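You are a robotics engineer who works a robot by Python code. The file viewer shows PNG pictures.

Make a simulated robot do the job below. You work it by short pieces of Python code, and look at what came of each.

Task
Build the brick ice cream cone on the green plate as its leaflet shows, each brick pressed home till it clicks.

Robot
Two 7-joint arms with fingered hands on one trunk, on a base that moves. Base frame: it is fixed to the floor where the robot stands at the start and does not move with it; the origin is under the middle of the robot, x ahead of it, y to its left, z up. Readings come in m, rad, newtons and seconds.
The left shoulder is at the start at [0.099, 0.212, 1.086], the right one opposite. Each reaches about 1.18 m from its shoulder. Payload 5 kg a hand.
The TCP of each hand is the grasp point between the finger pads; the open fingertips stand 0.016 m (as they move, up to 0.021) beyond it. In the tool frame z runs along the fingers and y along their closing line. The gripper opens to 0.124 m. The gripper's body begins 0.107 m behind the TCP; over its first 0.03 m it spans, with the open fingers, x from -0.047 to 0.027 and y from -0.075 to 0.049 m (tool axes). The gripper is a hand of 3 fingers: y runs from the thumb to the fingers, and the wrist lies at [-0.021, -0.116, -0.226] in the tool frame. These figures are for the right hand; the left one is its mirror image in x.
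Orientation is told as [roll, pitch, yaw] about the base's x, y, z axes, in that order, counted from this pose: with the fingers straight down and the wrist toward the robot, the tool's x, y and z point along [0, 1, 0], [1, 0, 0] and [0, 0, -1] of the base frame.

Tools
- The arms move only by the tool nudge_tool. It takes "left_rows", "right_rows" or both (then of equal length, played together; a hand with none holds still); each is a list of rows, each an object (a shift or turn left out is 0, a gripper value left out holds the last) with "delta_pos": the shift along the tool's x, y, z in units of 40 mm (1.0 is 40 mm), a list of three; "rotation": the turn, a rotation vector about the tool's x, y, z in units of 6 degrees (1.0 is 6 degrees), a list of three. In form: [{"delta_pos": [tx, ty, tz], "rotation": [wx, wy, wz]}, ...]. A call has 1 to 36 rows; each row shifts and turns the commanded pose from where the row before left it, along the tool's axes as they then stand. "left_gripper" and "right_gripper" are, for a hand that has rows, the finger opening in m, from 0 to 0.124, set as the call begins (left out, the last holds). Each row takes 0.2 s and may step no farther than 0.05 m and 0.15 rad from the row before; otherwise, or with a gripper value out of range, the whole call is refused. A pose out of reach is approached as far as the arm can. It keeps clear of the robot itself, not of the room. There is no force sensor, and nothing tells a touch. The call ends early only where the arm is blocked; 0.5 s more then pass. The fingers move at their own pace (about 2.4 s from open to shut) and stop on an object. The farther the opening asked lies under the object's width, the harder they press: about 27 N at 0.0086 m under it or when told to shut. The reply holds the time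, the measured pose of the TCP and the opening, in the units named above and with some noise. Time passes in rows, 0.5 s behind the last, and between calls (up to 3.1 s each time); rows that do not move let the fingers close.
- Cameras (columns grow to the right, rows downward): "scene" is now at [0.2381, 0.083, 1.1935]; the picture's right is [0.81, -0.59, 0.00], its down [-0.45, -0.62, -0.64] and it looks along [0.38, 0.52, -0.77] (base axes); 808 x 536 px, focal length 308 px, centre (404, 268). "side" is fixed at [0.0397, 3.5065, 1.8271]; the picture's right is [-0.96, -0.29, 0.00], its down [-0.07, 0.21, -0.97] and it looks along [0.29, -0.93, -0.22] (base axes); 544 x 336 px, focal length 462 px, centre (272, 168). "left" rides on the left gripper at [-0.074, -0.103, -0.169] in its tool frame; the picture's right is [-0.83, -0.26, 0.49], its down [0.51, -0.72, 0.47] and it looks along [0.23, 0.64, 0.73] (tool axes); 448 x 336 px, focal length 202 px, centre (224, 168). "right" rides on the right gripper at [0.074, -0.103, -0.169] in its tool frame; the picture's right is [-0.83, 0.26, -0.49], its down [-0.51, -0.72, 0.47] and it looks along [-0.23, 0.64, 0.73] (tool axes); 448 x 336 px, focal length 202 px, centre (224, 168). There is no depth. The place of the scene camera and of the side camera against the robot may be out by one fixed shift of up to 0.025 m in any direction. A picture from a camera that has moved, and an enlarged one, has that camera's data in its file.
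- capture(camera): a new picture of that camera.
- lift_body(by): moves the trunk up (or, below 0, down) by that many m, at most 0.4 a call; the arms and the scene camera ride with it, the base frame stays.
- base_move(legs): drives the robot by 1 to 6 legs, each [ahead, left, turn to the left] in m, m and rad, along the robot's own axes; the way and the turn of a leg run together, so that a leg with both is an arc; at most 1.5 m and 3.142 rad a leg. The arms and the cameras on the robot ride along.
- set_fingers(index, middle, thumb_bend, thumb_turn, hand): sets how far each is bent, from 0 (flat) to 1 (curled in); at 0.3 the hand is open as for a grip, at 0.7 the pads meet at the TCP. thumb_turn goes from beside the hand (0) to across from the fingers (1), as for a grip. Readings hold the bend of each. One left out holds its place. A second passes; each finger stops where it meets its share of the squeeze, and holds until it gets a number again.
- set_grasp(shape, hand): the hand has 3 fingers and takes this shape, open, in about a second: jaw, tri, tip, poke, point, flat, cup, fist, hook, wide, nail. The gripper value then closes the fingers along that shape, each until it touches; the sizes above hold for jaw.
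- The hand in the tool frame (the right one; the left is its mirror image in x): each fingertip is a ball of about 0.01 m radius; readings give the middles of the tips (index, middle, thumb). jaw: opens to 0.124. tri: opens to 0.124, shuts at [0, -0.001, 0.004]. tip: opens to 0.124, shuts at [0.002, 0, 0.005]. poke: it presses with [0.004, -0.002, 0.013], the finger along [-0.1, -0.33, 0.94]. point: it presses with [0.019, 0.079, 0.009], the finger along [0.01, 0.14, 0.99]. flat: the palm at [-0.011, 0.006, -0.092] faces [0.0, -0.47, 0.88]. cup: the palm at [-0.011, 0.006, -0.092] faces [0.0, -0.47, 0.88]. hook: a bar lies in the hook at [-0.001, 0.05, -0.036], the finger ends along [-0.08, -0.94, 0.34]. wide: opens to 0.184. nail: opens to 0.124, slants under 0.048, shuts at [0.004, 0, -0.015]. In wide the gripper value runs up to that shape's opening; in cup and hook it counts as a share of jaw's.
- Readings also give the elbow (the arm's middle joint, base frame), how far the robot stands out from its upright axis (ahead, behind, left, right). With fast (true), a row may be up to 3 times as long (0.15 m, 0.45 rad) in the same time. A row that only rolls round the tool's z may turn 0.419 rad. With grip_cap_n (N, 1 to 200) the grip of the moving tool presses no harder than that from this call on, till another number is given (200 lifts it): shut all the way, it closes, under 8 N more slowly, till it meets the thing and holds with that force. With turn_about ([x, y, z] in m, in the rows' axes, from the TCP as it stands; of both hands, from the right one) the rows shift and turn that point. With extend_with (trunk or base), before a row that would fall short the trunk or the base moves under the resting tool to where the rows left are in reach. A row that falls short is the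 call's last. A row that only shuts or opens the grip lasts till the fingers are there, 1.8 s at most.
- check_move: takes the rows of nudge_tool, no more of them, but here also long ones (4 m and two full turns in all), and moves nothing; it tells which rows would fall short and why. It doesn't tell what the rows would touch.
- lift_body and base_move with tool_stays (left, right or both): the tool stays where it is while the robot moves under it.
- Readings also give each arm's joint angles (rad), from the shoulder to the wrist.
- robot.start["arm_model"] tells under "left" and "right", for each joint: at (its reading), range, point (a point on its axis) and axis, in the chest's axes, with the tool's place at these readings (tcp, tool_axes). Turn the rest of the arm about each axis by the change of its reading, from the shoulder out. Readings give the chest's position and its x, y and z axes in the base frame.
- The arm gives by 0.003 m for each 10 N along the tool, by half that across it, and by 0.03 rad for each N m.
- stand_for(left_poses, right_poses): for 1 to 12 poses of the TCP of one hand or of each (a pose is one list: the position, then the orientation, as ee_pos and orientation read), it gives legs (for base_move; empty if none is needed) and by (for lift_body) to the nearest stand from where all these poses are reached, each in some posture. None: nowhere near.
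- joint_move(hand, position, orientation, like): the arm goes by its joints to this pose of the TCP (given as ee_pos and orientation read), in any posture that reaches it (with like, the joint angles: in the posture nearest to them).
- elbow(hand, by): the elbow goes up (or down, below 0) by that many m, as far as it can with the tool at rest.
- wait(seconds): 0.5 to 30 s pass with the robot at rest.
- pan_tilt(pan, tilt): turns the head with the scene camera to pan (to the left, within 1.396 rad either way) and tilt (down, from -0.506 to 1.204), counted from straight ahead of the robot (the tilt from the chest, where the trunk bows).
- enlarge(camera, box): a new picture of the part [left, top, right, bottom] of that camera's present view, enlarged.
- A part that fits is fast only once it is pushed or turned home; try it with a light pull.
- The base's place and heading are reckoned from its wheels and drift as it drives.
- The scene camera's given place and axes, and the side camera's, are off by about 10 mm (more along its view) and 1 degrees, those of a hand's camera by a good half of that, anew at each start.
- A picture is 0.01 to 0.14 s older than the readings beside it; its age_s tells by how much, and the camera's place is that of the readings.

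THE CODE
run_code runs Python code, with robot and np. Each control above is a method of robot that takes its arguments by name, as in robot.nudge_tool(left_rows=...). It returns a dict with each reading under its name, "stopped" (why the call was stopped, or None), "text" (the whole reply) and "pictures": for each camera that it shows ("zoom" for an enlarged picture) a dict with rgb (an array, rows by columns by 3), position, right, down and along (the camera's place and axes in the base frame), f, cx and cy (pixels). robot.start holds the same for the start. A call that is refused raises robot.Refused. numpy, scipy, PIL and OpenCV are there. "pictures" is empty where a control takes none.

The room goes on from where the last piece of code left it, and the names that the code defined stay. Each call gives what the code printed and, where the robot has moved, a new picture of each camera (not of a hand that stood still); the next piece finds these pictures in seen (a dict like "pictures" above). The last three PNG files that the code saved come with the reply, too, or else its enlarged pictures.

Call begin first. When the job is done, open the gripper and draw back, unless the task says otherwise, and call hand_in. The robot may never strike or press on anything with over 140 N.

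Request:
begin()

```text
The code runs in /workdir/runs/start0.
time: 0.0
left_ee_pos: [0.465, 0.6437, 1.0227]
left_orientation: [-0.001, -0.001, -0.001]
left_opening: 0.1234
left_shape: jaw
left_bend: [0.3, 0.3, 0.3, 0.97]
left_fingertips: [[-0.0082, 0.0706, 0.0041], [0.0162, 0.0715, 0.0047], [0.0001, -0.0722, 0.0013]]
left_joint angles: [0.29, 1.133, 1.148, 2.042, 1.41, -1.778, 0.07]
left_elbow: [0.0565, 0.66, 0.9175]
right_ee_pos: [0.7338, 0.0742, 1.0163]
right_orientation: [0.0, 0.0, -0.001]
right_opening: 0.1239
right_shape: jaw
right_bend: [0.3, 0.3, 0.3, 0.97]
right_fingertips: [[0.0089, 0.0717, 0.0037], [-0.0159, 0.0721, 0.0053], [0.0, -0.072, 0.002]]
right_joint angles: [1.951, 0.262, -0.932, 1.874, 0.757, -2.011, 1.127]
right_elbow: [0.5606, -0.3091, 0.9912]
trunk travel left (down, up): [-0.275, 0.288]
robot x, y, heading: [0.0014, -0.0, 0.007]
stands out: [0.83, 0.297, 0.755, 0.391]
chest position: [0.082, -0.001, 1.0969]
chest axes: [[0.8074, 0.0, -0.59], [0.0, 1.0, 0.0], [0.59, 0.0, 0.8074]]
head pan, tilt: [0.942, 0.874]
at 0 s; pictures: scene, right, left, side
```

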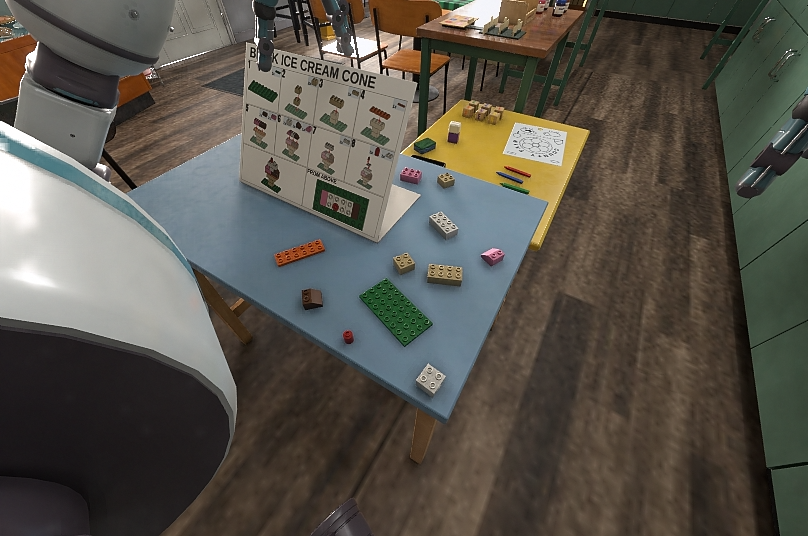

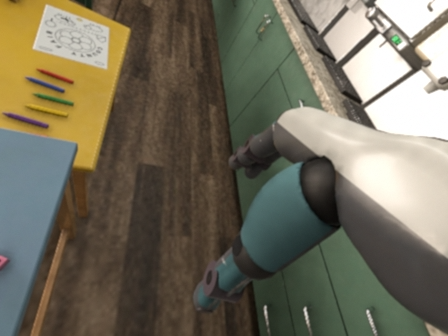

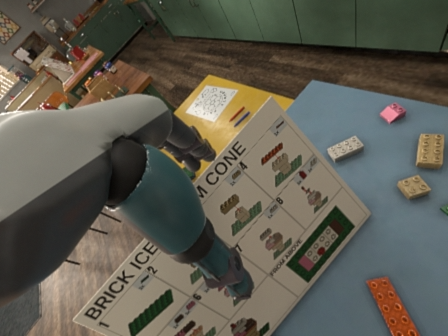

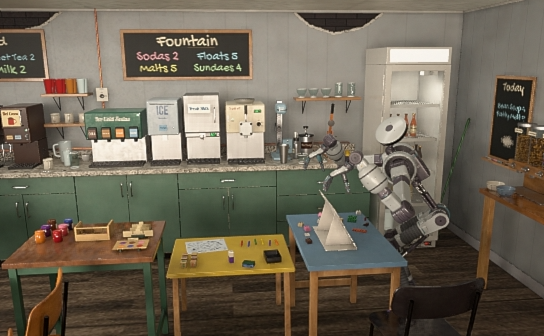

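```python
from PIL import Image
import numpy as np
print(robot.start.keys())
r=robot.enlarge(camera="scene", box=[230,35,425,245])
print(r['text'])
z=r['pictures']['zoom']; print(z['rgb'].shape, {k:v for k,v in z.items() if k!='rgb'})
Image.fromarray(z['rgb']).save('a.png')
r=robot.enlarge(camera="scene", box=[260,150,520,410])
z=r['pictures']['zoom']; Image.fromarray(z['rgb']).save('b.png')
print(robot.start['arm_model'])
```

```text
dict_keys(['stopped', 'text', 'time', 'left_ee_pos', 'left_orientation', 'left_opening', 'left_shape', 'left_bend', 'left_fingertips', 'left_joint angles', 'left_elbow', 'right_ee_pos', 'right_orientation', 'right_opening', 'right_shape', 'right_bend', 'right_fingertips', 'right_joint angles', 'right_elbow', 'trunk travel left (down, up)', 'robot x, y, heading', 'stands out', 'chest position', 'chest axes', 'head pan, tilt', 'pictures', 'arm_model'])
2.55 times; it has an f, cx and cy of its own
(536, 808, 3) {'position': array([0.2381, 0.083 , 1.1935]), 'right': array([ 0.8089, -0.588 ,  0.    ]), 'down': array([-0.4513, -0.6209, -0.641 ]), 'along': array([ 0.3769,  0.5185, -0.7675]), 'f': 787.2, 'cx': 599.3, 'cy': 594.7, 'age_s': 0.122}
{'left': {'at': [0.28938, 1.13324, 1.1486, 2.04291, 1.41023, -1.77901, 0.06912], 'range': [[-1.15192, 2.96706], [-0.40143, 2.56563], [-2.56563, 2.56563], [0.03491, 2.51327], [-2.86234, 2.86234], [-2.00713, 2.00713], [-3.00197, 3.00197]], 'point': [[0.02, 0.1279, 0.0], [0.02, 0.2117, 0.0], [0.0374, 0.3417, -0.0583], [0.0835, 0.6589, -0.1617], [0.1019, 0.6847, -0.0193], [0.1274, 0.6644, 0.2792], [0.18, 0.6644, 0.2632]], 'axis': [[0.0, -1.0, 0.0], [0.9584, 0.0, 0.2854], [-0.121, -0.9058, 0.4062], [0.9802, -0.1737, -0.0954], [-0.0848, 0.0676, -0.9941], [-0.02, -0.9976, -0.0661], [-0.9571, 0.0, 0.2896]], 'slides':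 [False, False, False, False, False, False, False], 'tcp': [0.3539, 0.643, 0.1654], 'tool_axes': [[0.0, 1.0, 0.0], [0.8073, 0.0, 0.5901], [0.5901, 0.0, -0.8073]]}, 'right': {'at': [1.95163, 0.26215, -0.9327, 1.87413, 0.758, -2.0101, 1.12818], 'range': [[-1.15192, 2.96706], [-0.40143, 2.56563], [-2.56563, 2.56563], [0.03491, 2.51327], [-2.86234, 2.86234], [-2.00713, 2.00713], [-3.00197, 3.00197]], 'point': [[0.02, -0.128, 0.0], [0.02, -0.2117, 0.0], [0.1487, -0.2489, 0.0515], [0.4479, -0.3078, 0.1944], [0.4367, -0.1928, 0.2833], [0.3482, 0.0527, 0.4318], [0.4008, 0.0527, 0.4159]], 'axis': [[0.0, -1.0, 0.0], [0.3718, 0.0, -0.9283], [0.8966, -0.2591, 0.3591], [-0.4419, -0.5754, 0.6882], [-0.2948, 0.8177, 0.4944], [0.2616, -0.4286, 0.8648], [0.9572, 0.0001, -0.2895]], 'slides': [False, False, False, False, False, False, False], 'tcp': [0.5747, 0.0741, 0.3181], 'tool_axes': [[0.0, 1.0, 0.0003], [0.8072, -0.0002, 0.5902], [0.5902, 0.0002, -0.8072]]}}
at 0 s; pictures: a.png, b.png
```

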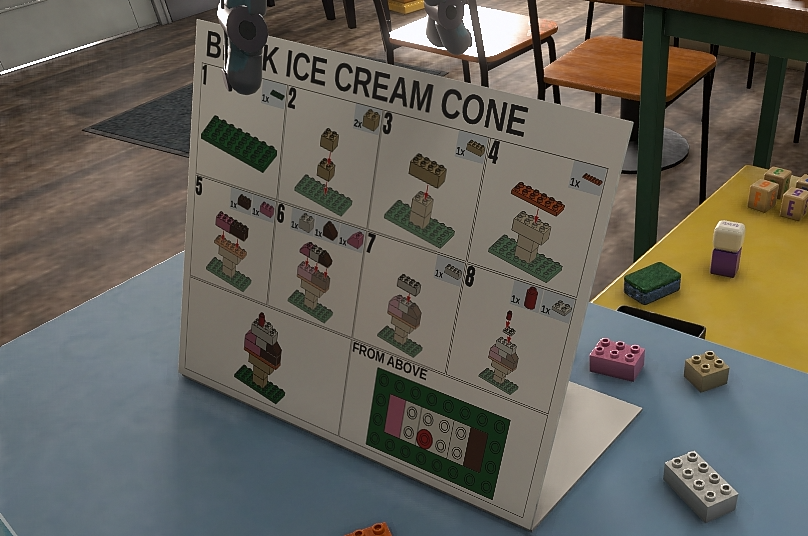

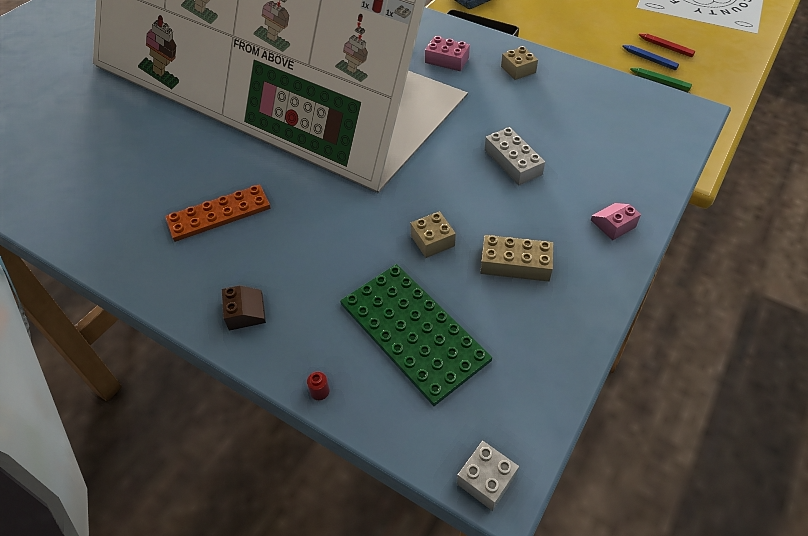

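```python
def zoom(cam,box,name=None):
    r=robot.enlarge(camera=cam, box=[int(b) for b in box])
    z=r['pictures']['zoom']
    if name: Image.fromarray(z['rgb']).save(name)
    return z
zoom('scene',[240,55,330,115],'a.png')
zoom('scene',[320,70,420,150],'b.png')
zoom('scene',[238,100,330,165],'c.png')
```

```text
at 0 s; pictures: a.png, b.png, c.png
```

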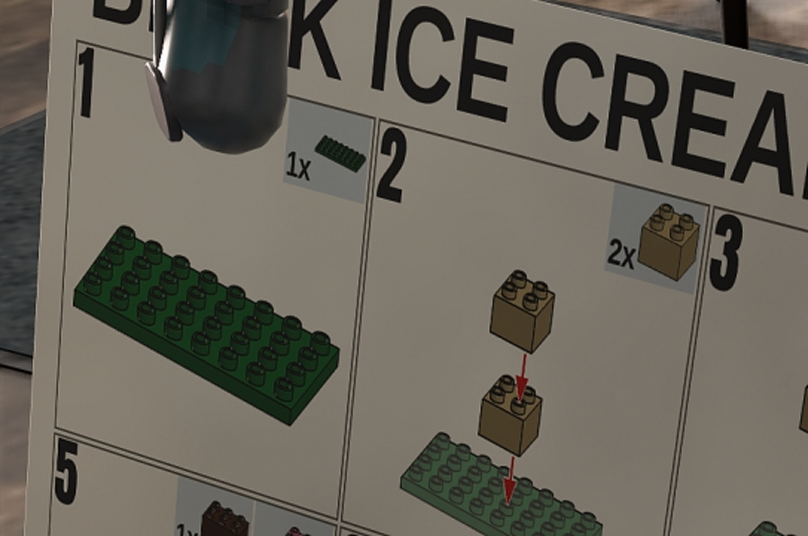

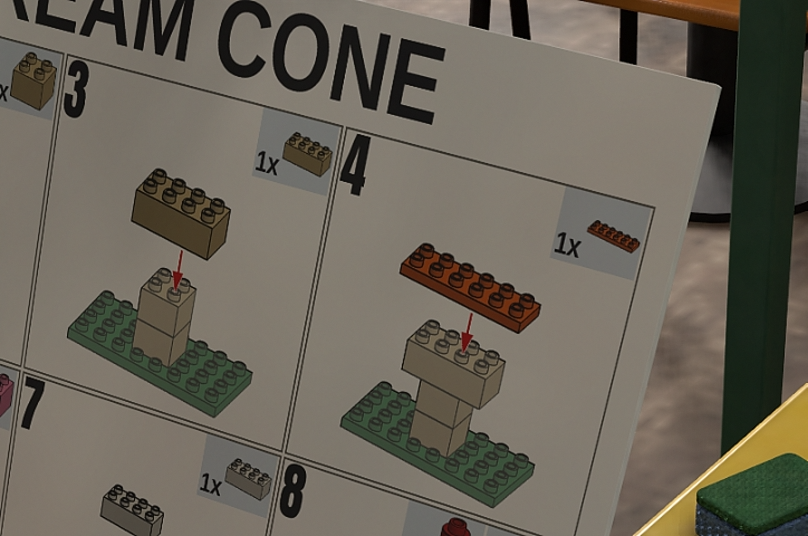

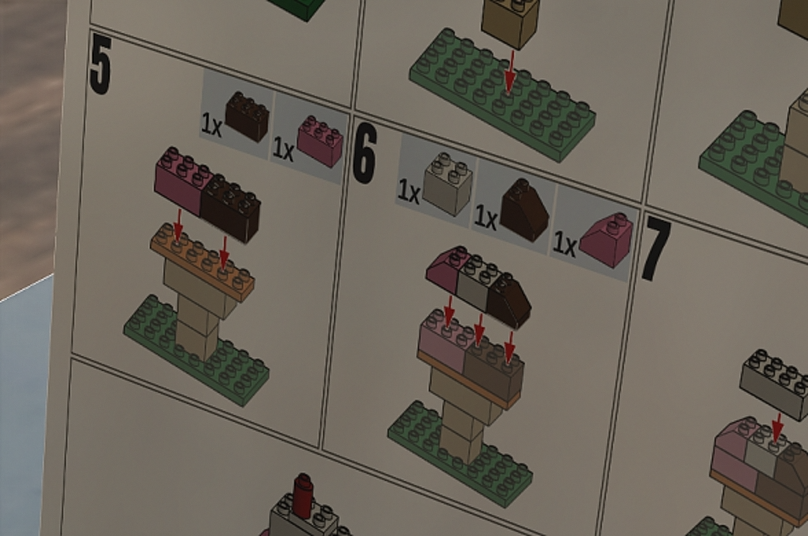

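```python
zoom('scene',[305,125,405,195],'a.png')
zoom('scene',[238,145,318,205],'b.png')
zoom('scene',[300,165,390,235],'c.png')
```

```text
at 0 s; pictures: a.png, b.png, c.png
```

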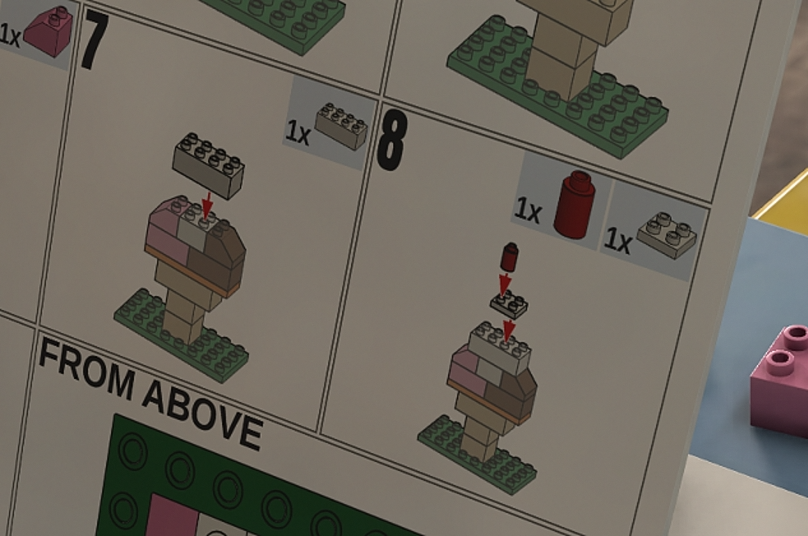

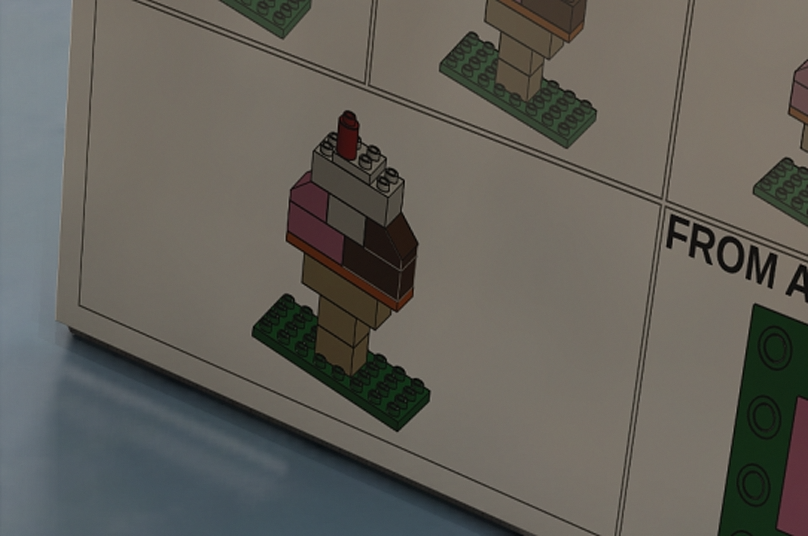

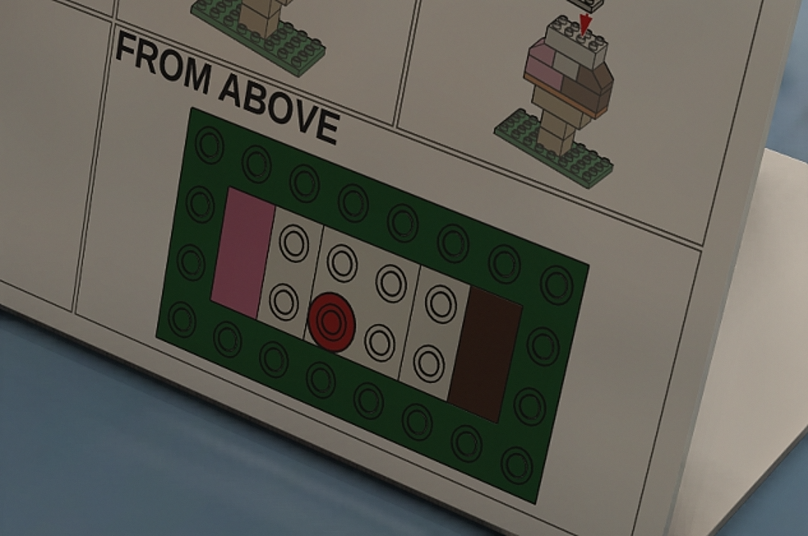

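```python
zoom('side',[275,180,415,275],'a.png')
zoom('scene',[120,120,300,260],'b.png')
zoom('scene',[380,130,520,240],'c.png')
```

```text
at 0 s; pictures: a.png, b.png, c.png
```

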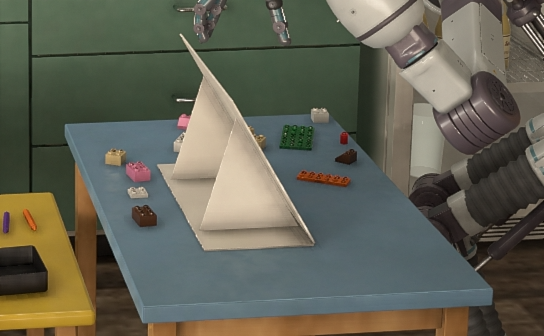

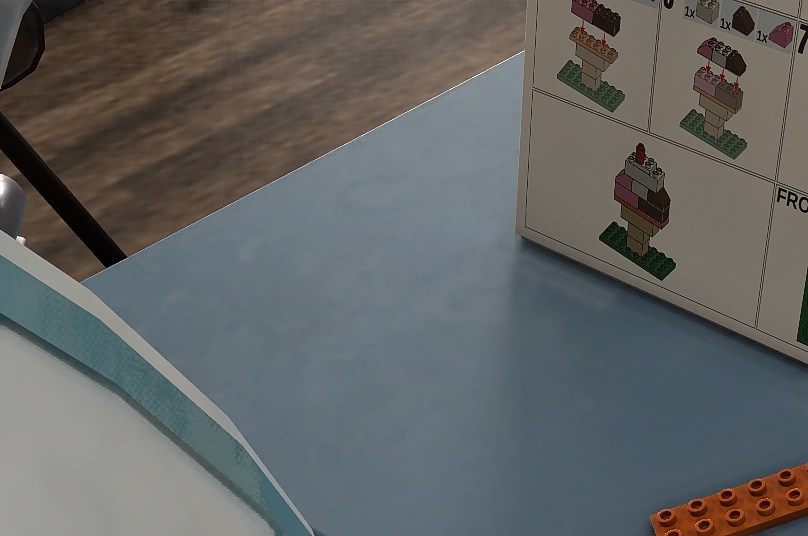

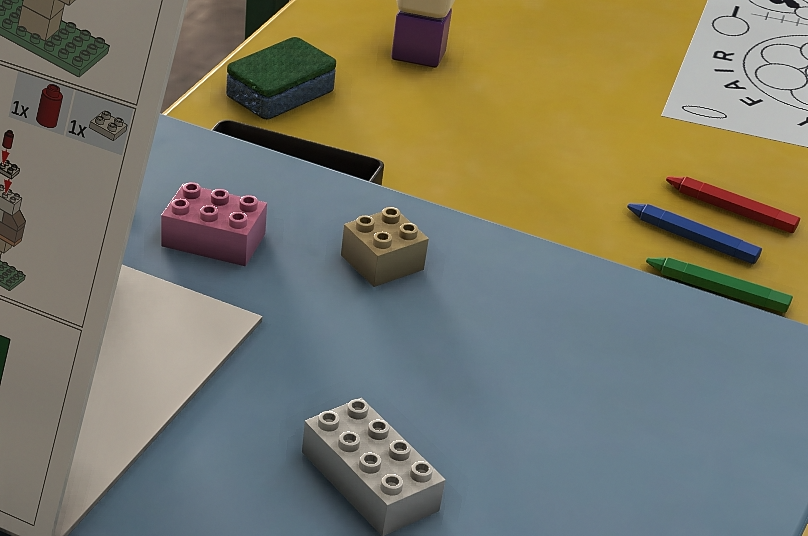

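```python
import cv2, time
from scipy.spatial.transform import Rotation as Rot
from scipy.optimize import least_squares
np.set_printoptions(precision=4,suppress=True,linewidth=160)
def ray(c,u,v):
    d=np.array(c['along'])+(u-c['cx'])/c['f']*np.array(c['right'])+(v-c['cy'])/c['f']*np.array(c['down'])
    return np.array(c['position']),d/np.linalg.norm(d)
def onz(c,u,v,z):
    p,d=ray(c,u,v); return p+d*(z-p[2])/d[2]
def proj(c,P):
    P=np.asarray(P)-np.array(c['position'])
    z=P@np.array(c['along'])
    return np.stack([c['cx']+c['f']*(P@np.array(c['right']))/z,c['cy']+c['f']*(P@np.array(c['down']))/z],-1)
def tri(obs):
    A=np.zeros((3,3));b=np.zeros(3)
    for c,u,v in obs:
        p,d=ray(c,u,v);M=np.eye(3)-np.outer(d,d);A+=M;b+=M@p
    X=np.linalg.solve(A,b)
    return X,[np.linalg.norm(np.cross(X-ray(c,u,v)[0],ray(c,u,v)[1])) for c,u,v in obs]
S=robot.start['pictures']
print(S.keys())
sc,lf,rt,sd=S['scene'],S['left'],S['right'],S['side']
print(tri([(sc,403,259),(lf,413,185)]))
print(tri([(sc,445,271),(lf,431,149)]))
print(tri([(sc,547,201),(rt,77,144),(lf,313,80)]))
print(tri([(sc,379,241),(lf,371,214)]))
print(tri([(sc,417,83),(lf,273,96)]))
print(tri([(sc,246,43),(lf,73,320)]))
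z=zoom('scene',[350,270,445,355],'a.png'); zg=z
print({k:v for k,v in z.items() if k!='rgb'})
```

```text
dict_keys(['scene', 'right', 'left', 'side'])
(array([0.4721, 0.3952, 0.7599]), [np.float64(0.008823539643671356), np.float64(0.008823539643671533)])
(array([0.5169, 0.3282, 0.7572]), [np.float64(0.007059278966854943), np.float64(0.007059278966854943)])
(array([0.8683, 0.3512, 0.7334]), [np.float64(0.012924898616868595), np.float64(0.013875164724645674), np.float64(0.009540315374466778)])
(array([0.4648, 0.474 , 0.7454]), [np.float64(0.005315704545425891), np.float64(0.005315704545425896)])
(array([0.5911, 0.5277, 0.9999]), [np.float64(0.004182709784214897), np.float64(0.004182709784215057)])
(array([0.4323, 0.8951, 1.002 ]), [np.float64(0.00789666214180436), np.float64(0.007896662141804418)])
{'position': array([0.2381, 0.083 , 1.1935]), 'right': array([ 0.8089, -0.588 ,  0.    ]), 'down': array([-0.4513, -0.6209, -0.641 ]), 'along': array([ 0.3769,  0.5185, -0.7675]), 'f': 1944.8, 'cx': 445.0, 'cy': -12.6, 'age_s': 0.122}
at 0 s; pictures: a.png
```

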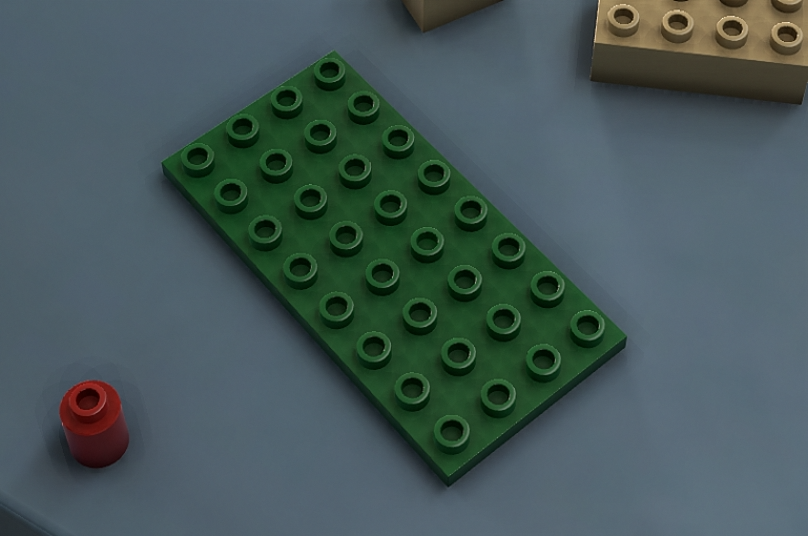

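```python
pts={(0,0):(197,157),(0,1):(242,128),(0,2):(286,99),(0,3):(329,71),(7,0):(451,432),(7,1):(498,396),(7,2):(543,360),(7,3):(587,326),(3,0):(300,268),(3,3):(434,174),(4,1):(382,274),(4,2):(427,242)}
def fitgrid(c,pts,pitch=0.016,x0=None,free=False):
    ij=np.array(list(pts.keys()),float);uv=np.array(list(pts.values()),float)
    L=np.c_[(ij[:,0]-3.5)*pitch,(ij[:,1]-1.5)*pitch,0*ij[:,0]]
    def res(x):
        R=Rot.from_euler('xyz',[x[4],x[5],x[3]] if free else [0,0,x[3]]).as_matrix()
        return (proj(c,L@R.T+x[:3])-uv).ravel()
    s=least_squares(res,[0.4,0.3,0.75,-1.5]+([0,0] if free else []))
    return s.x,np.abs(s.fun).max()
print(fitgrid(zg,pts),fitgrid(zg,pts,free=True))
for n,(u,v) in dict(tan22a=(403,261),tan24=(445,272),pinkslope=(492,254),white24=(443,222),tan22b=(446,178),pink23=(411,173),orange=(300,252),brownslope=(312,297),red=(348,335),white22=(431,377),green=(396,311),corner=(445,421),corner2=(547,201),corner3=(127,193),leafR=(379,241),leafL=(240,182),leafback=(420,195)).items():
    print(n,onz(sc,u,v,0.745))
```

```text
(array([ 0.396 ,  0.3279,  0.7367, -1.4981]), np.float64(0.849374261233379)) (array([ 0.3966,  0.3289,  0.7349, -1.495 , -0.0001,  0.0099]), np.float64(0.38780812746892934))
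tan22a [0.4671 0.4014 0.745 ]
tan24 [0.5148 0.3329 0.745 ]
pinkslope [0.6197 0.3131 0.745 ]
white24 [0.6029 0.4413 0.745 ]
tan22b [0.7162 0.5618 0.745 ]
pink23 [0.6585 0.6309 0.745 ]
orange [0.316  0.5405 0.745 ]
brownslope [0.2886 0.4273 0.745 ]
red [0.3034 0.3256 0.745 ]
white22 [0.3681 0.1947 0.745 ]
green [0.3915 0.3171 0.745 ]
corner [0.3457 0.1377 0.745 ]
corner2 [0.8449 0.3548 0.745 ]
corner3 [0.0622 0.9612 0.745 ]
leafR [0.4593 0.4742 0.745 ]
leafL [0.2934 0.8481 0.745 ]
leafback [0.621  0.5455 0.745 ]
at 0 s; pictures: none, as the robot has not moved
```

```python
zoom('side',[270,100,520,300],'a.png')
zoom('left',[140,100,300,320],'b.png')
zoom('right',[170,120,330,320],'c.png')
```

```text
at 0 s; pictures: a.png, b.png, c.png
```

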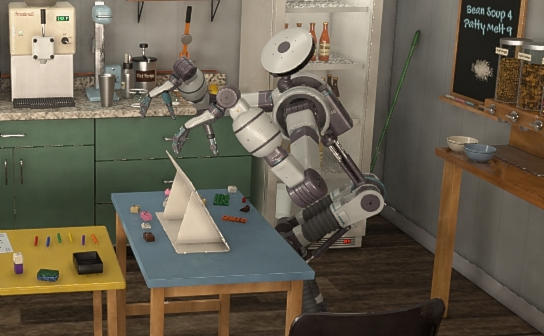

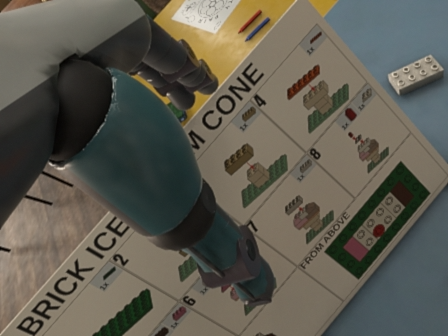

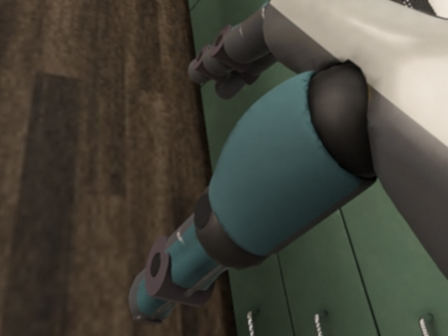

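```python
R0=np.array([[0,1,0],[1,0,0],[0,0,-1.]]).T
def ori2R(o): return Rot.from_euler('xyz',o).as_matrix()@R0
def R2ori(R): return Rot.from_matrix(R@R0.T).as_euler('xyz')
AM=robot.start['arm_model']
def fk_chest(h,q):
    m=AM[h];R=np.eye(3);t=np.zeros(3);P=[]
    for i in range(7):
        a=np.array(m['axis'][i]);a=a/np.linalg.norm(a);p=np.array(m['point'][i])
        P.append(R@p+t)
        Ri=Rot.from_rotvec(a*(q[i]-m['at'][i])).as_matrix()
        t=t+R@(p-Ri@p);R=R@Ri
    return R@np.array(m['tcp'])+t,R@np.array(m['tool_axes']).T,np.array(P)
def fk(h,q,st):
    C=np.array(st['chest axes']).T;c=np.array(st['chest position'])
    p,R,P=fk_chest(h,q);return C@p+c,C@R,P@C.T+c
st=robot.start
for h in('left','right'):
    p,R,P=fk(h,st[h+'_joint angles'],st);print(p,R2ori(R));print(P)
zoom('scene',[265,225,365,350],'a.png')
zoom('scene',[385,205,515,292],'b.png')
zoom('scene',[405,355,465,400],'c.png')
```

```text
[0.4657 0.6422 1.0216] [-0.0014 -0.0011  0.0013]
[[0.0981 0.1269 1.0851]
 [0.0981 0.2107 1.0851]
 [0.0778 0.3407 1.0277]
 [0.0541 0.6579 0.9169]
 [0.153  0.6838 1.021 ]
 [0.3497 0.6638 1.247 ]
 [0.3828 0.6638 1.2031]]
[0.7338 0.0728 1.0146] [-0.0005 -0.0002 -0.0004]
[[ 0.0981 -0.129   1.0851]
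 [ 0.0981 -0.2127  1.0851]
 [ 0.2324 -0.2499  1.0507]
 [ 0.5583 -0.3087  0.9893]
 [ 0.6017 -0.1938  1.0678]
 [ 0.618   0.0516  1.24  ]
 [ 0.6511  0.0515  1.1962]]
at 0 s; pictures: a.png, b.png, c.png
```

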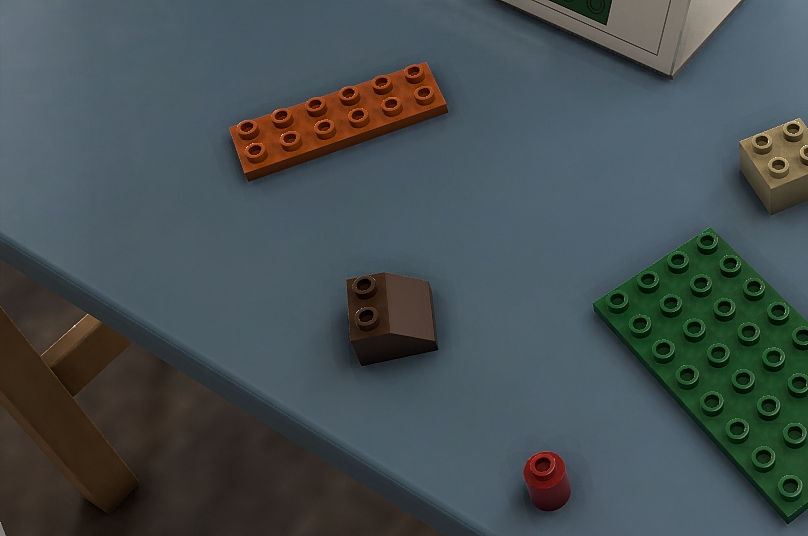

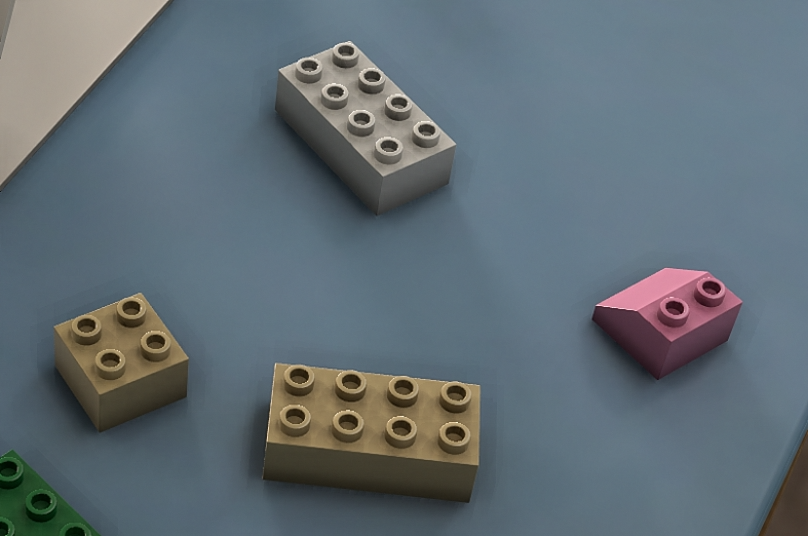

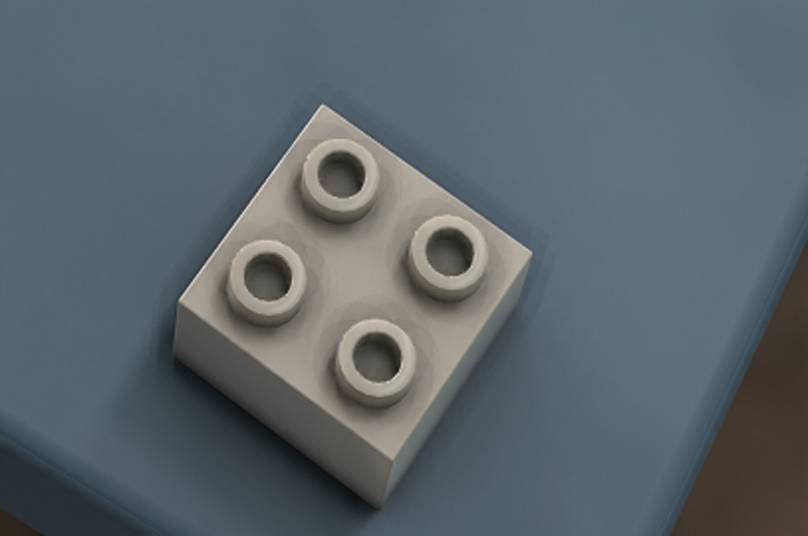

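```python
src=r'''
import numpy as np, cv2
from scipy.spatial.transform import Rotation as Rot
from scipy.optimize import least_squares
from scipy.ndimage import map_coordinates
from PIL import Image
PITCH=0.016
DIM=dict(H=0.0192,HP=0.0064,SH=0.0045,RO=0.0047,RI=0.0028,GAP=0.0001,LIP=0.0034,RR=0.0079)
def part_geom(kind,D=None):
    """origin: middle of the underside; x along the long side. returns convex polyhedron faces & stud list"""
    D=D or DIM
    t,nx,ny=kind
    h=D['HP'] if t=='plate' else D['H']
    a=nx*PITCH/2-D['GAP'];b=ny*PITCH/2-D['GAP']
    if t=='slope':   # falls toward +x
        prof=[(-a,0),(a,0),(a,D['LIP']),(0,h),(-a,h)]
        studs=[(-PITCH/2,(j-(ny-1)/2)*PITCH) for j in range(ny)]
    else:
        prof=[(-a,0),(a,0),(a,h),(-a,h)]
        studs=[((i-(nx-1)/2)*PITCH,(j-(ny-1)/2)*PITCH) for i in range(nx) for j in range(ny)]
    return prof,b,h,studs
def model_pts(kind,D=None,step=0.0015,nc=20,bottom=True):
    """points, tangents, two adjacent face normals, type (0 edge,1 stud outer,2 stud hole,3 bottom edge)"""
    D=D or DIM
    prof,b,h,studs=part_geom(kind,D)
    P=[];T=[];N1=[];N2=[];K=[]
    def seg(p,q,n1,n2,k,n):
        p=np.array(p,float);q=np.array(q,float);L=np.linalg.norm(q-p)
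        for s in (np.arange(n)+1)/(n+1):
            P.append(p+(q-p)*s);T.append((q-p)/L);N1.append(n1);N2.append(n2);K.append(k)
    if kind[0]!='round':
        prof0,b0,_,_=part_geom(kind,DIM)
        m=len(prof);ns=[]
        for i in range(m):
            d=np.array(prof[(i+1)%m])-np.array(prof[i]);d/=np.linalg.norm(d);ns.append(np.array([d[1],0,-d[0]]))
        for i in range(m):
            p=prof[i];q=prof[(i+1)%m]
            n=max(1,int(np.linalg.norm(np.array(prof0[i])-prof0[(i+1)%m])/step))
            for s in(-1,1):
                seg((p[0],s*b,p[1]),(q[0],s*b,q[1]),ns[i],np.array([0,s,0.]),3 if i==0 else 0,n)
            seg((p[0],-b,p[1]),(p[0],b,p[1]),ns[i],ns[i-1],3 if p[1]==0 else 0,int(2*b0/step))
    else:
        for a in np.arange(nc*2)*np.pi/nc:
            c,s=np.cos(a),np.sin(a)
            for z,nz,k in((h,1,0),(0,-1,3)):
                P.append([D['RR']*c,D['RR']*s,z]);T.append([-s,c,0]);N1.append([c,s,0]);N2.append([0,0,nz]);K.append(k)
    for sx,sy in studs:
        for a in np.arange(nc)*2*np.pi/nc:
            c,s=np.cos(a),np.sin(a)
            for r,k in((D['RO'],1),(D['RI'],2)):
                P.append([sx+r*c,sy+r*s,h+D['SH']]);T.append([-s,c,0]);N1.append([0,0,1]);N2.append([0,0,1]);K.append(k)
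    return np.array(P,float),np.array(T,float),np.array(N1,float),np.array(N2,float),np.array(K)
def occluded_by(kind,Pl,Cl,eps=0.0003):
    """are the points Pl (part frame) hidden from Cl by this part?"""
    prof,b,h,studs=part_geom(kind)
    d=Cl-Pl;L=np.linalg.norm(d,axis=1,keepdims=True);d=d/L
    out=np.zeros(len(Pl),bool)
    def cyl(sx,sy,r,z0,z1):
        o=Pl[:,:2]-[sx,sy];A=(d[:,:2]**2).sum(1)+1e-12;B=(o*d[:,:2]).sum(1);C=(o**2).sum(1)-r*r
        disc=B*B-A*C;ok=disc>0;sq=np.sqrt(np.maximum(disc,0))
        t0=(-B-sq)/A;t1=(-B+sq)/A
        dz=np.where(np.abs(d[:,2])<1e-9,1e-9,d[:,2]);ta=(z0-Pl[:,2])/dz;tb=(z1-Pl[:,2])/dz
        lo=np.maximum(np.maximum(t0,np.minimum(ta,tb)),eps);hi=np.minimum(t1,np.maximum(ta,tb))
        return ok&(hi>lo)
    if kind[0]!='round':
        pl=[(np.array([0,1.,0]),b),(np.array([0,-1.,0]),b)]
        m=len(prof)
        for i in range(m):
            e=np.array(prof[(i+1)%m])-np.array(prof[i]);e/=np.linalg.norm(e);n=np.array([e[1],0,-e[0]])
            pl.append((n,n@[prof[i][0],0,prof[i][1]]))
        lo=np.full(len(Pl),0.);hi=L[:,0].copy()
        for n,o in pl:
            den=d@n;num=(o-eps)-Pl@n;den=np.where(np.abs(den)<1e-9,1e-9,den);t=num/den
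            lo=np.where(den<0,np.maximum(lo,t),lo);hi=np.where(den>0,np.minimum(hi,t),hi)
        out|=hi>lo
    else: out|=cyl(0,0,DIM['RR']-eps,eps,h-eps)
    for sx,sy in studs: out|=cyl(sx,sy,DIM['RO']+0.0003,h,h+DIM['SH']-0.0001)
    return out
def proj(c,P):
    P=np.asarray(P)-np.array(c['position'])
    z=P@np.array(c['along'])
    return np.stack([c['cx']+c['f']*(P@np.array(c['right']))/z,c['cy']+c['f']*(P@np.array(c['down']))/z],-1)
def visible(kind,R,t,c,others=(),D=None):
    P,T,N1,N2,K=model_pts(kind,D)
    Cl=R.T@(np.array(c['position'])-t);v=Cl-P;v/=np.linalg.norm(v,axis=1,keepdims=True)
    ok=(((N1*v).sum(1)>0.03)|((N2*v).sum(1)>0.03))&~occluded_by(kind,P,Cl)
    W=P@R.T+t
    for k2,R2,t2 in others:
        ok&=~occluded_by(k2,(W-t2)@R2,R2.T@(np.array(c['position'])-t2))
    uv=proj(c,W);h,w=c['rgb'].shape[:2]
    ok&=(uv[:,0]>4)&(uv[:,0]<w-5)&(uv[:,1]>4)&(uv[:,1]<h-5)&((W-c['position'])@np.array(c['along'])>0.02)
    return ok,P,T,K
def prep(c,sig=1.0):
    if '_g' not in c:
        im=np.sqrt(c['rgb'].astype(np.float32)+6)*16
        c['_g']=cv2.GaussianBlur(im,(0,0),sig)
    return c['_g']
def search(c,uv,n,rng,thr=1.5):
    g=prep(c);s=np.arange(-rng-1,rng+1.01,0.5)
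    X=uv[:,0,None]+n[:,0,None]*s;Y=uv[:,1,None]+n[:,1,None]*s
    prof=0
    for o in(-1.2,0,1.2):
        prof=prof+np.stack([map_coordinates(g[...,k],[Y-0.5+o*n[:,0,None],X-0.5-o*n[:,1,None]],order=1,mode='nearest') for k in range(3)],-1)/3
    G=np.linalg.norm(prof[:,2:]-prof[:,:-2],axis=2);s=s[1:-1]
    pk=(G[:,1:-1]>=G[:,:-2])&(G[:,1:-1]>=G[:,2:])
    sc=np.where(pk,G[:,1:-1],0)*np.exp(-0.5*(s[1:-1]/(0.7*rng))**2)
    i=sc.argmax(1)+1;r=np.arange(len(uv))
    a,b,cc=G[r,i-1],G[r,i],G[r,i+1];den=a-2*b+cc
    off=np.where(np.abs(den)>1e-6,0.5*(a-cc)/np.where(np.abs(den)>1e-6,den,1),0)
    return s[i]+np.clip(off,-1,1)*0.5,(b>thr)&(sc.max(1)>0),b
def match(kind,R,t,c,rng,others=(),types=(0,1,2,3),D=None,mask=None):
    ok,P,T,K=visible(kind,R,t,c,others,D);ok&=np.isin(K,types)
    if mask is not None: ok&=mask(P,K)
    idx=np.where(ok)[0]
    if len(idx)==0: return idx,np.zeros((0,3)),np.zeros((0,2)),np.zeros((0,2)),0
    W=P[idx]@R.T+t;uv=proj(c,W);d=proj(c,W+T[idx]@R.T*1e-4)-uv;d/=np.linalg.norm(d,axis=1,keepdims=True)+1e-12
    n=np.c_[-d[:,1],d[:,0]]
    s,good,b=search(c,uv,n,rng)
    return idx[good],P[idx[good]],(uv+n*s[:,None])[good],n[good],len(idx)
def overlay(c,parts,name=None,crop=None,scale=1,color=(0,255,255),extra=None):
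    im=c['rgb'].copy()
    im=(255*(im/255.)**0.75).astype(np.uint8)
    if scale!=1: im=cv2.resize(im,None,fx=scale,fy=scale,interpolation=cv2.INTER_CUBIC)
    for i,(kind,R,t) in enumerate(parts):
        ok,P,T,K=visible(kind,R,t,c,[p for j,p in enumerate(parts) if j!=i])
        for u,v in proj(c,P[ok]@R.T+t)*scale:
            iu,iv=int(u),int(v)
            im[iv,iu]=color
            if scale>1: im[iv-1:iv+1,iu-1:iu+1]=color
    if extra is not None:
        for u,v in proj(c,np.array(extra))*scale: cv2.drawMarker(im,(int(u),int(v)),(255,0,255),cv2.MARKER_CROSS,9,1)
    if crop is not None: im=im[crop[1]*scale:crop[3]*scale,crop[0]*scale:crop[2]*scale]
    if name: Image.fromarray(im).save(name)
    return im
def Rz(a): return Rot.from_euler('z',a).as_matrix()
'''
open('vis.py','w').write(src);exec(src)
zw=zoom('scene',[405,355,465,400])
# manual: white 2x2
top=np.array([(322.5,104.5),(532.5,253.5),(390.5,458.5),(179.5,300.5)]);bot=np.array([(381.5,510.5),(174.5,355.5)]);stu=np.array([(340.5,174.5),(448.5,251.5),(376.5,358.5),(267.5,276.5)])
def res(x):
    R=Rz(x[3]);a=x[4];H=x[5];SH=x[6];sg=np.array([(1,1),(1,-1),(-1,-1),(-1,1)])
    P=np.r_[np.c_[sg*a,[H]*4],np.c_[sg[2:]*a,[0,0]],np.c_[sg*0.008,[H+SH]*4]]
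    return (proj(zw,P@R.T+x[:3])-np.r_[top,bot,stu]).ravel()
s=least_squares(res,[0.37,0.2,0.725,0.3,0.016,0.019,0.004]);print(s.x,np.abs(s.fun).max())
print({k:v for k,v in zw.items() if k!='rgb'})
```

```text
[0.3673 0.1936 0.7247 0.2925 0.0156 0.0191 0.004 ] 1.514187563255291
{'position': array([0.2381, 0.083 , 1.1935]), 'right': array([ 0.8089, -0.588 ,  0.    ]), 'down': array([-0.4513, -0.6209, -0.641 ]), 'along': array([ 0.3769,  0.5185, -0.7675]), 'f': 3673.5, 'cx': 34.8, 'cy': -1036.3, 'age_s': 0.122}
at 0 s; pictures: 020_zoom.png
```

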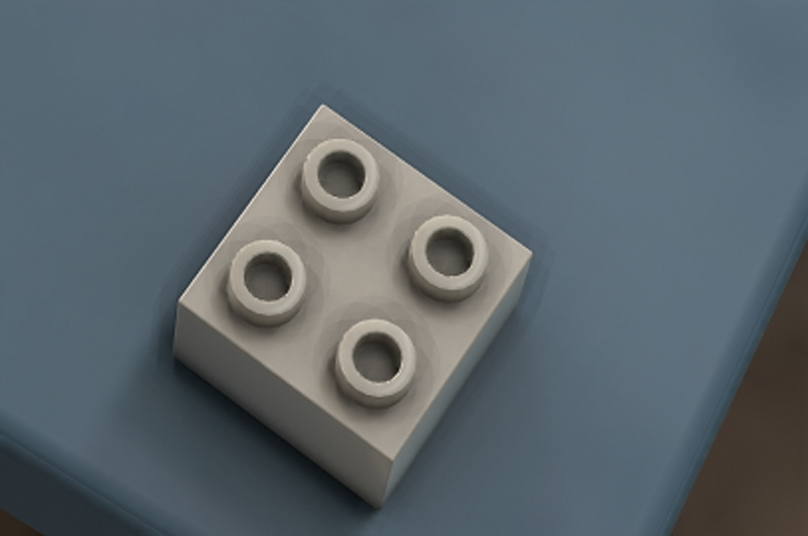

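```python
src2=r'''
def fit_part(kind,R,t,cams,free='xyzw',rngs=(10,6,4,3),others=(),types=(0,1,2,3),mask=None,prior=None,verbose=False):
    """free: x,y,z shifts; u,v,w turns about base x,y,z"""
    fi=['xyzuvw'.index(ch) for ch in free]
    for rng in rngs:
        M=[match(kind,R,t,c,rng,others,types,mask=mask) for c in cams]
        def unp(x):
            d=np.zeros(6);d[fi]=x;return Rot.from_rotvec(d[3:]*0.02).as_matrix()@R,t+d[:3]*0.001
        def res(x):
            R2,t2=unp(x)
            return np.concatenate([((proj(c,m[1]@R2.T+t2)-m[2])*m[3]).sum(1) for c,m in zip(cams,M)]+[x*0.01])
        s=least_squares(res,np.zeros(len(fi)),loss='cauchy',f_scale=max(0.6,rng/5))
        R,t=unp(s.x)
    r=s.fun[:-len(fi)];info=[];k=0
    for m in M:
        rr=r[k:k+len(m[0])];k+=len(m[0]);info.append((int((np.abs(rr)<1).sum()),m[4],round(float(np.median(np.abs(rr))),2) if len(rr) else None))
    return R,t,info
def yawof(R): return float(np.arctan2(R[1,0],R[0,0]))
def zoom_at(cam,P,half=None,mag=6,c=None,name=None):
    c=c or robot.capture(camera=cam)['pictures'][cam]
    u,v=proj(c,P);H,W=c['rgb'].shape[:2];w=W/mag;h=H/mag
    l=int(round(np.clip(u-w/2,0,W-w)));tp=int(round(np.clip(v-h/2,0,H-h)))
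    return zoom(cam,[l,tp,min(W,l+int(round(w))),min(H,tp+int(round(h)))],name)
'''
open('vis2.py','w').write(src2);exec(src2)
DIM['GAP']=0.0003;DIM['SH']=0.0042
KIND=dict(green=('plate',8,4),tanA=('brick',2,2),tanB=('brick',2,2),tan24=('brick',4,2),orange=('plate',6,2),pink23=('brick',3,2),brown23=('brick',3,2),pinkS=('slope',2,2),brownS=('slope',2,2),white22=('brick',2,2),white24=('brick',4,2),whiteP=('plate',2,2),red=('round',1,1))
def init_from(c,kind,stud_uv,zt):
    """stud_uv: {stud index: (u,v)}"""
    _,_,h,studs=part_geom(kind)
    L=np.array([list(studs[i])+[h+DIM['SH']] for i in stud_uv]);W=np.array([onz(c,u,v,zt+h+DIM['SH']) for u,v in stud_uv.values()])
    if len(L)==1: return np.eye(3),W[0]-L[0]
    a=L[:,:2]-L[:,:2].mean(0);b=W[:,:2]-W[:,:2].mean(0)
    y=np.arctan2((a[:,0]*b[:,1]-a[:,1]*b[:,0]).sum(),(a*b).sum());R=Rz(y)
    return R,W.mean(0)-R@L.mean(0)
za=zoom('scene',[265,225,365,350]);zb=zoom('scene',[385,205,515,292]);zc=zoom('scene',[380,130,520,240])
ZT=0.7255
PO={}
PO['green']=init_from(zg,KIND['green'],{0:(197,157),3:(329,71),28:(451,432),31:(587,326)},ZT)
PO['white22']=(Rz(0.2925),np.array([0.3673,0.1936,0.7247]))
PO['orange']=init_from(za,KIND['orange'],{0:(255,151),1:(247,127),10:(424,93),11:(414,72)},ZT)
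PO['brownS']=init_from(za,KIND['brownS'],{0:(367,317),1:(364,285)},ZT)
PO['red']=init_from(za,KIND['red'],{0:(543,465)},ZT)
PO['tanA']=init_from(zb,KIND['tanA'],{0:(110,362),1:(86,327),2:(155,343),3:(131,309)},ZT)
PO['tan24']=init_from(zb,KIND['tan24'],{0:(295,417),1:(299,377),6:(455,435),7:(455,394)},ZT)
PO['white24']=init_from(zb,KIND['white24'],{0:(309,67),1:(345,52),6:(389,148),7:(426,131)},ZT)
PO['pinkS']=init_from(zb,KIND['pinkS'],{0:(710,289),1:(673,309)},ZT)
PO['pink23']=init_from(zc,KIND['pink23'],{0:(180,204),1:(191,188),4:(238,217),5:(248,201)},ZT)
PO['tanB']=init_from(zc,KIND['tanB'],{0:(383,238),1:(366,221),2:(408,229),3:(391,213)},ZT)
cam_of=dict(green=zg,white22=zw,orange=za,brownS=za,red=za,tanA=zb,tan24=zb,white24=zb,pinkS=zb,pink23=zc,tanB=zc)
for n,c in cam_of.items():
    R,t,info=fit_part(KIND[n],*PO[n],[c],free='xyzw' if n!='red' else 'xy',rngs=(4,3,3));PO[n]=(R,t);print(n,t,round(np.degrees(yawof(R)),1),info)
overlay(zb,[(KIND[n],*PO[n]) for n in ('tanA','tan24','white24','pinkS')],'a.png')
overlay(zg,[(KIND[n],*PO[n]) for n in ('green','red')],'b.png')
overlay(zw,[(KIND[n],*PO[n]) for n in ('white22',)],'c.png');
```

```text
green [0.3964 0.3283 0.7257] -85.8 [(1621, 1670, 0.35)]
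white22 [0.3674 0.1937 0.7245] 16.9 [(209, 316, 0.44)]
orange [0.3176 0.552  0.7277] -8.8 [(665, 687, 0.25)]
brownS [0.2889 0.4316 0.7255] -21.1 [(212, 241, 0.27)]
red [0.3034 0.3266 0.7255] 0.0 [(76, 99, 0.56)]
tanA [0.4694 0.4011 0.7256] -8.4 [(307, 310, 0.29)]
tan24 [0.5157 0.333  0.7248] -44.0 [(490, 495, 0.35)]
white24 [0.6031 0.4389 0.7266] -95.4 [(502, 522, 0.25)]
pinkS [0.6291 0.3166 0.7217] 87.1 [(204, 250, 0.25)]
pink23 [0.658  0.63   0.7268] -57.8 [(363, 411, 0.27)]
tanB [0.7191 0.5637 0.7251] -7.2 [(267, 297, 0.22)]
at 0 s; pictures: a.png, b.png, c.png
```

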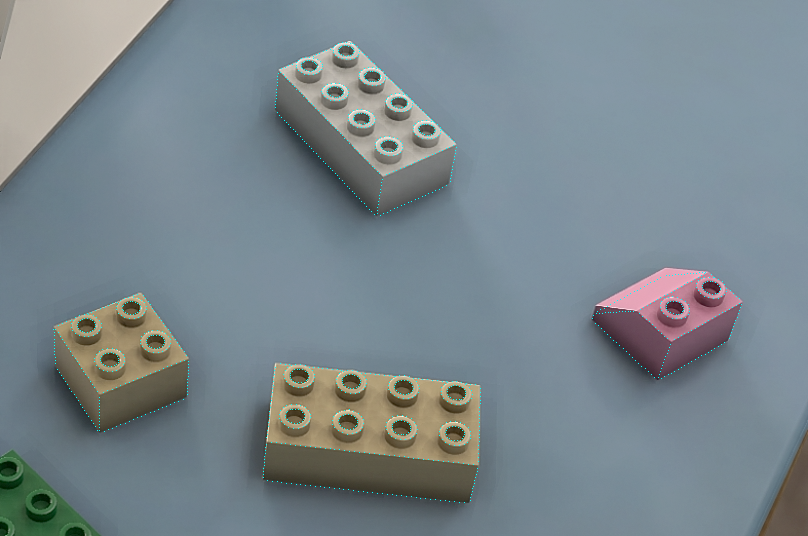

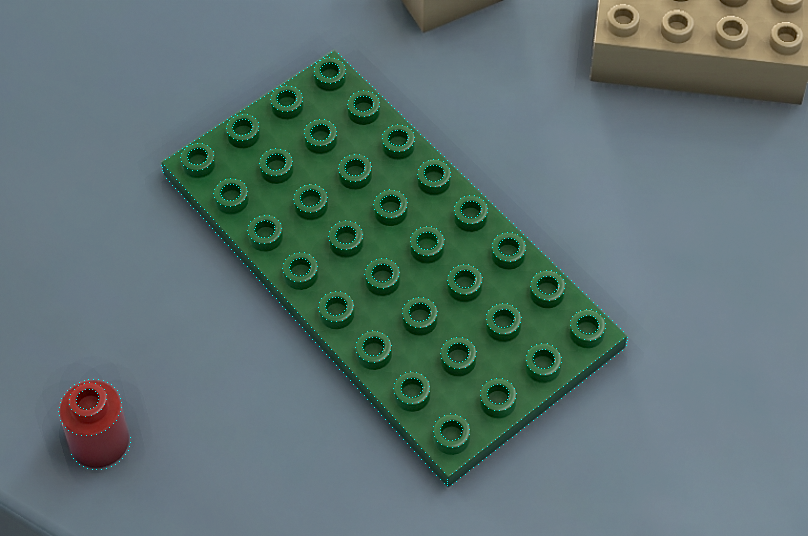

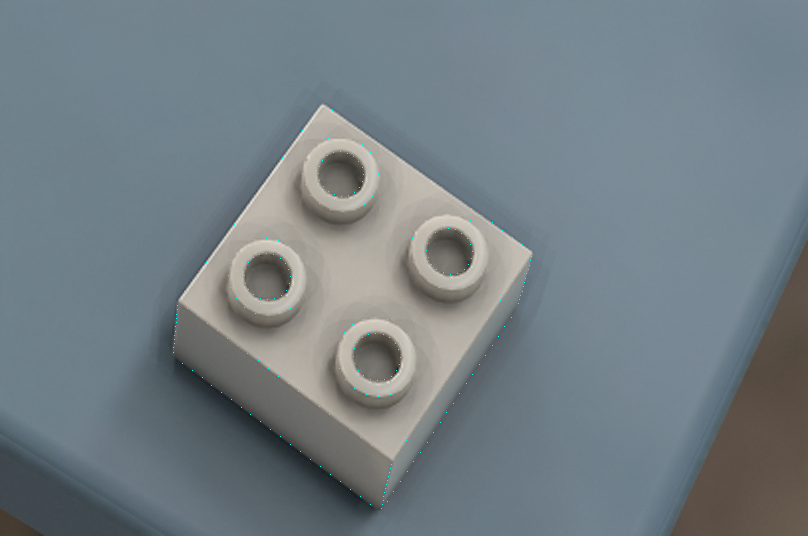

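```python
for uv in [(481,283),(415,262),(455,240)]: print(onz(sd,*uv,0))
def brief(r):
    print('t',r['time'],'stopped',r['stopped'])
    for h in('left','right'):
        print(h,r[h+'_ee_pos'],r[h+'_orientation'],'open',r[h+'_opening'],'elbow',r[h+'_elbow'],'q',r[h+'_joint angles'])
    print('chest',r['chest position'],r['chest axes'][0],'base',r['robot x, y, heading'],'trunk',r['trunk travel left (down, up)'],'out',r['stands out'])
r=robot.lift_body(by=0.12);brief(r);print(r['text'])
```

```text
[-0.5952 -0.4541  0.    ]
[-0.0576 -0.7298 -0.    ]
[-0.457  -1.4271  0.    ]
t 2.0 stopped None
left [0.4663, 0.6433, 1.1423] [-0.001, -0.002, -0.001] open 0.1234 elbow [0.0747, 0.6568, 1.0226] q [0.389, 1.127, 0.995, 2.012, 1.353, -1.843, 0.065]
right [0.7351, 0.0743, 1.1338] [0.001, 0.002, -0.003] open 0.1236 elbow [0.5423, -0.2953, 1.0967] q [1.831, 0.234, -0.892, 1.82, 0.714, -2.009, 1.066]
chest [0.0634, 0.0004, 1.2106] [0.8653, -0.0001, -0.5012] base [0.0014, -0.0, 0.007] trunk [-0.395, 0.168] out [0.831, 0.272, 0.754, 0.378]
time: 2.0
left_ee_pos: [0.4663, 0.6433, 1.1423]
left_orientation: [-0.001, -0.002, -0.001]
left_opening: 0.1234
left_shape: jaw
left_bend: [0.3, 0.3, 0.3, 0.97]
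left_fingertips: [[-0.0082, 0.0706, 0.0041], [0.0162, 0.0715, 0.0047], [0.0001, -0.0722, 0.0013]]
left_joint angles: [0.389, 1.127, 0.995, 2.012, 1.353, -1.843, 0.065]
left_elbow: [0.0747, 0.6568, 1.0226]
right_ee_pos: [0.7351, 0.0743, 1.1338]
right_orientation: [0.001, 0.002, -0.003]
right_opening: 0.1236
right_shape: jaw
right_bend: [0.3, 0.3, 0.3, 0.97]
right_fingertips: [[0.0089, 0.0717, 0.0037], [-0.0159, 0.0721, 0.0053], [0.0, -0.072, 0.002]]
right_joint angles: [1.831, 0.234, -0.892, 1.82, 0.714, -2.009, 1.066]
right_elbow: [0.5423, -0.2953, 1.0967]
trunk travel left (down, up): [-0.395, 0.168]
robot x, y, heading: [0.0014, -0.0, 0.007]
stands out: [0.831, 0.272, 0.754, 0.378]
chest position: [0.0634, 0.0004, 1.2106]
chest axes: [[0.8653, -0.0001, -0.5012], [0.0, 1.0, -0.0002], [0.5012, 0.0002, 0.8653]]
head pan, tilt: [0.942, 0.874]
at 2 s; pictures: scene, right, left, side
```

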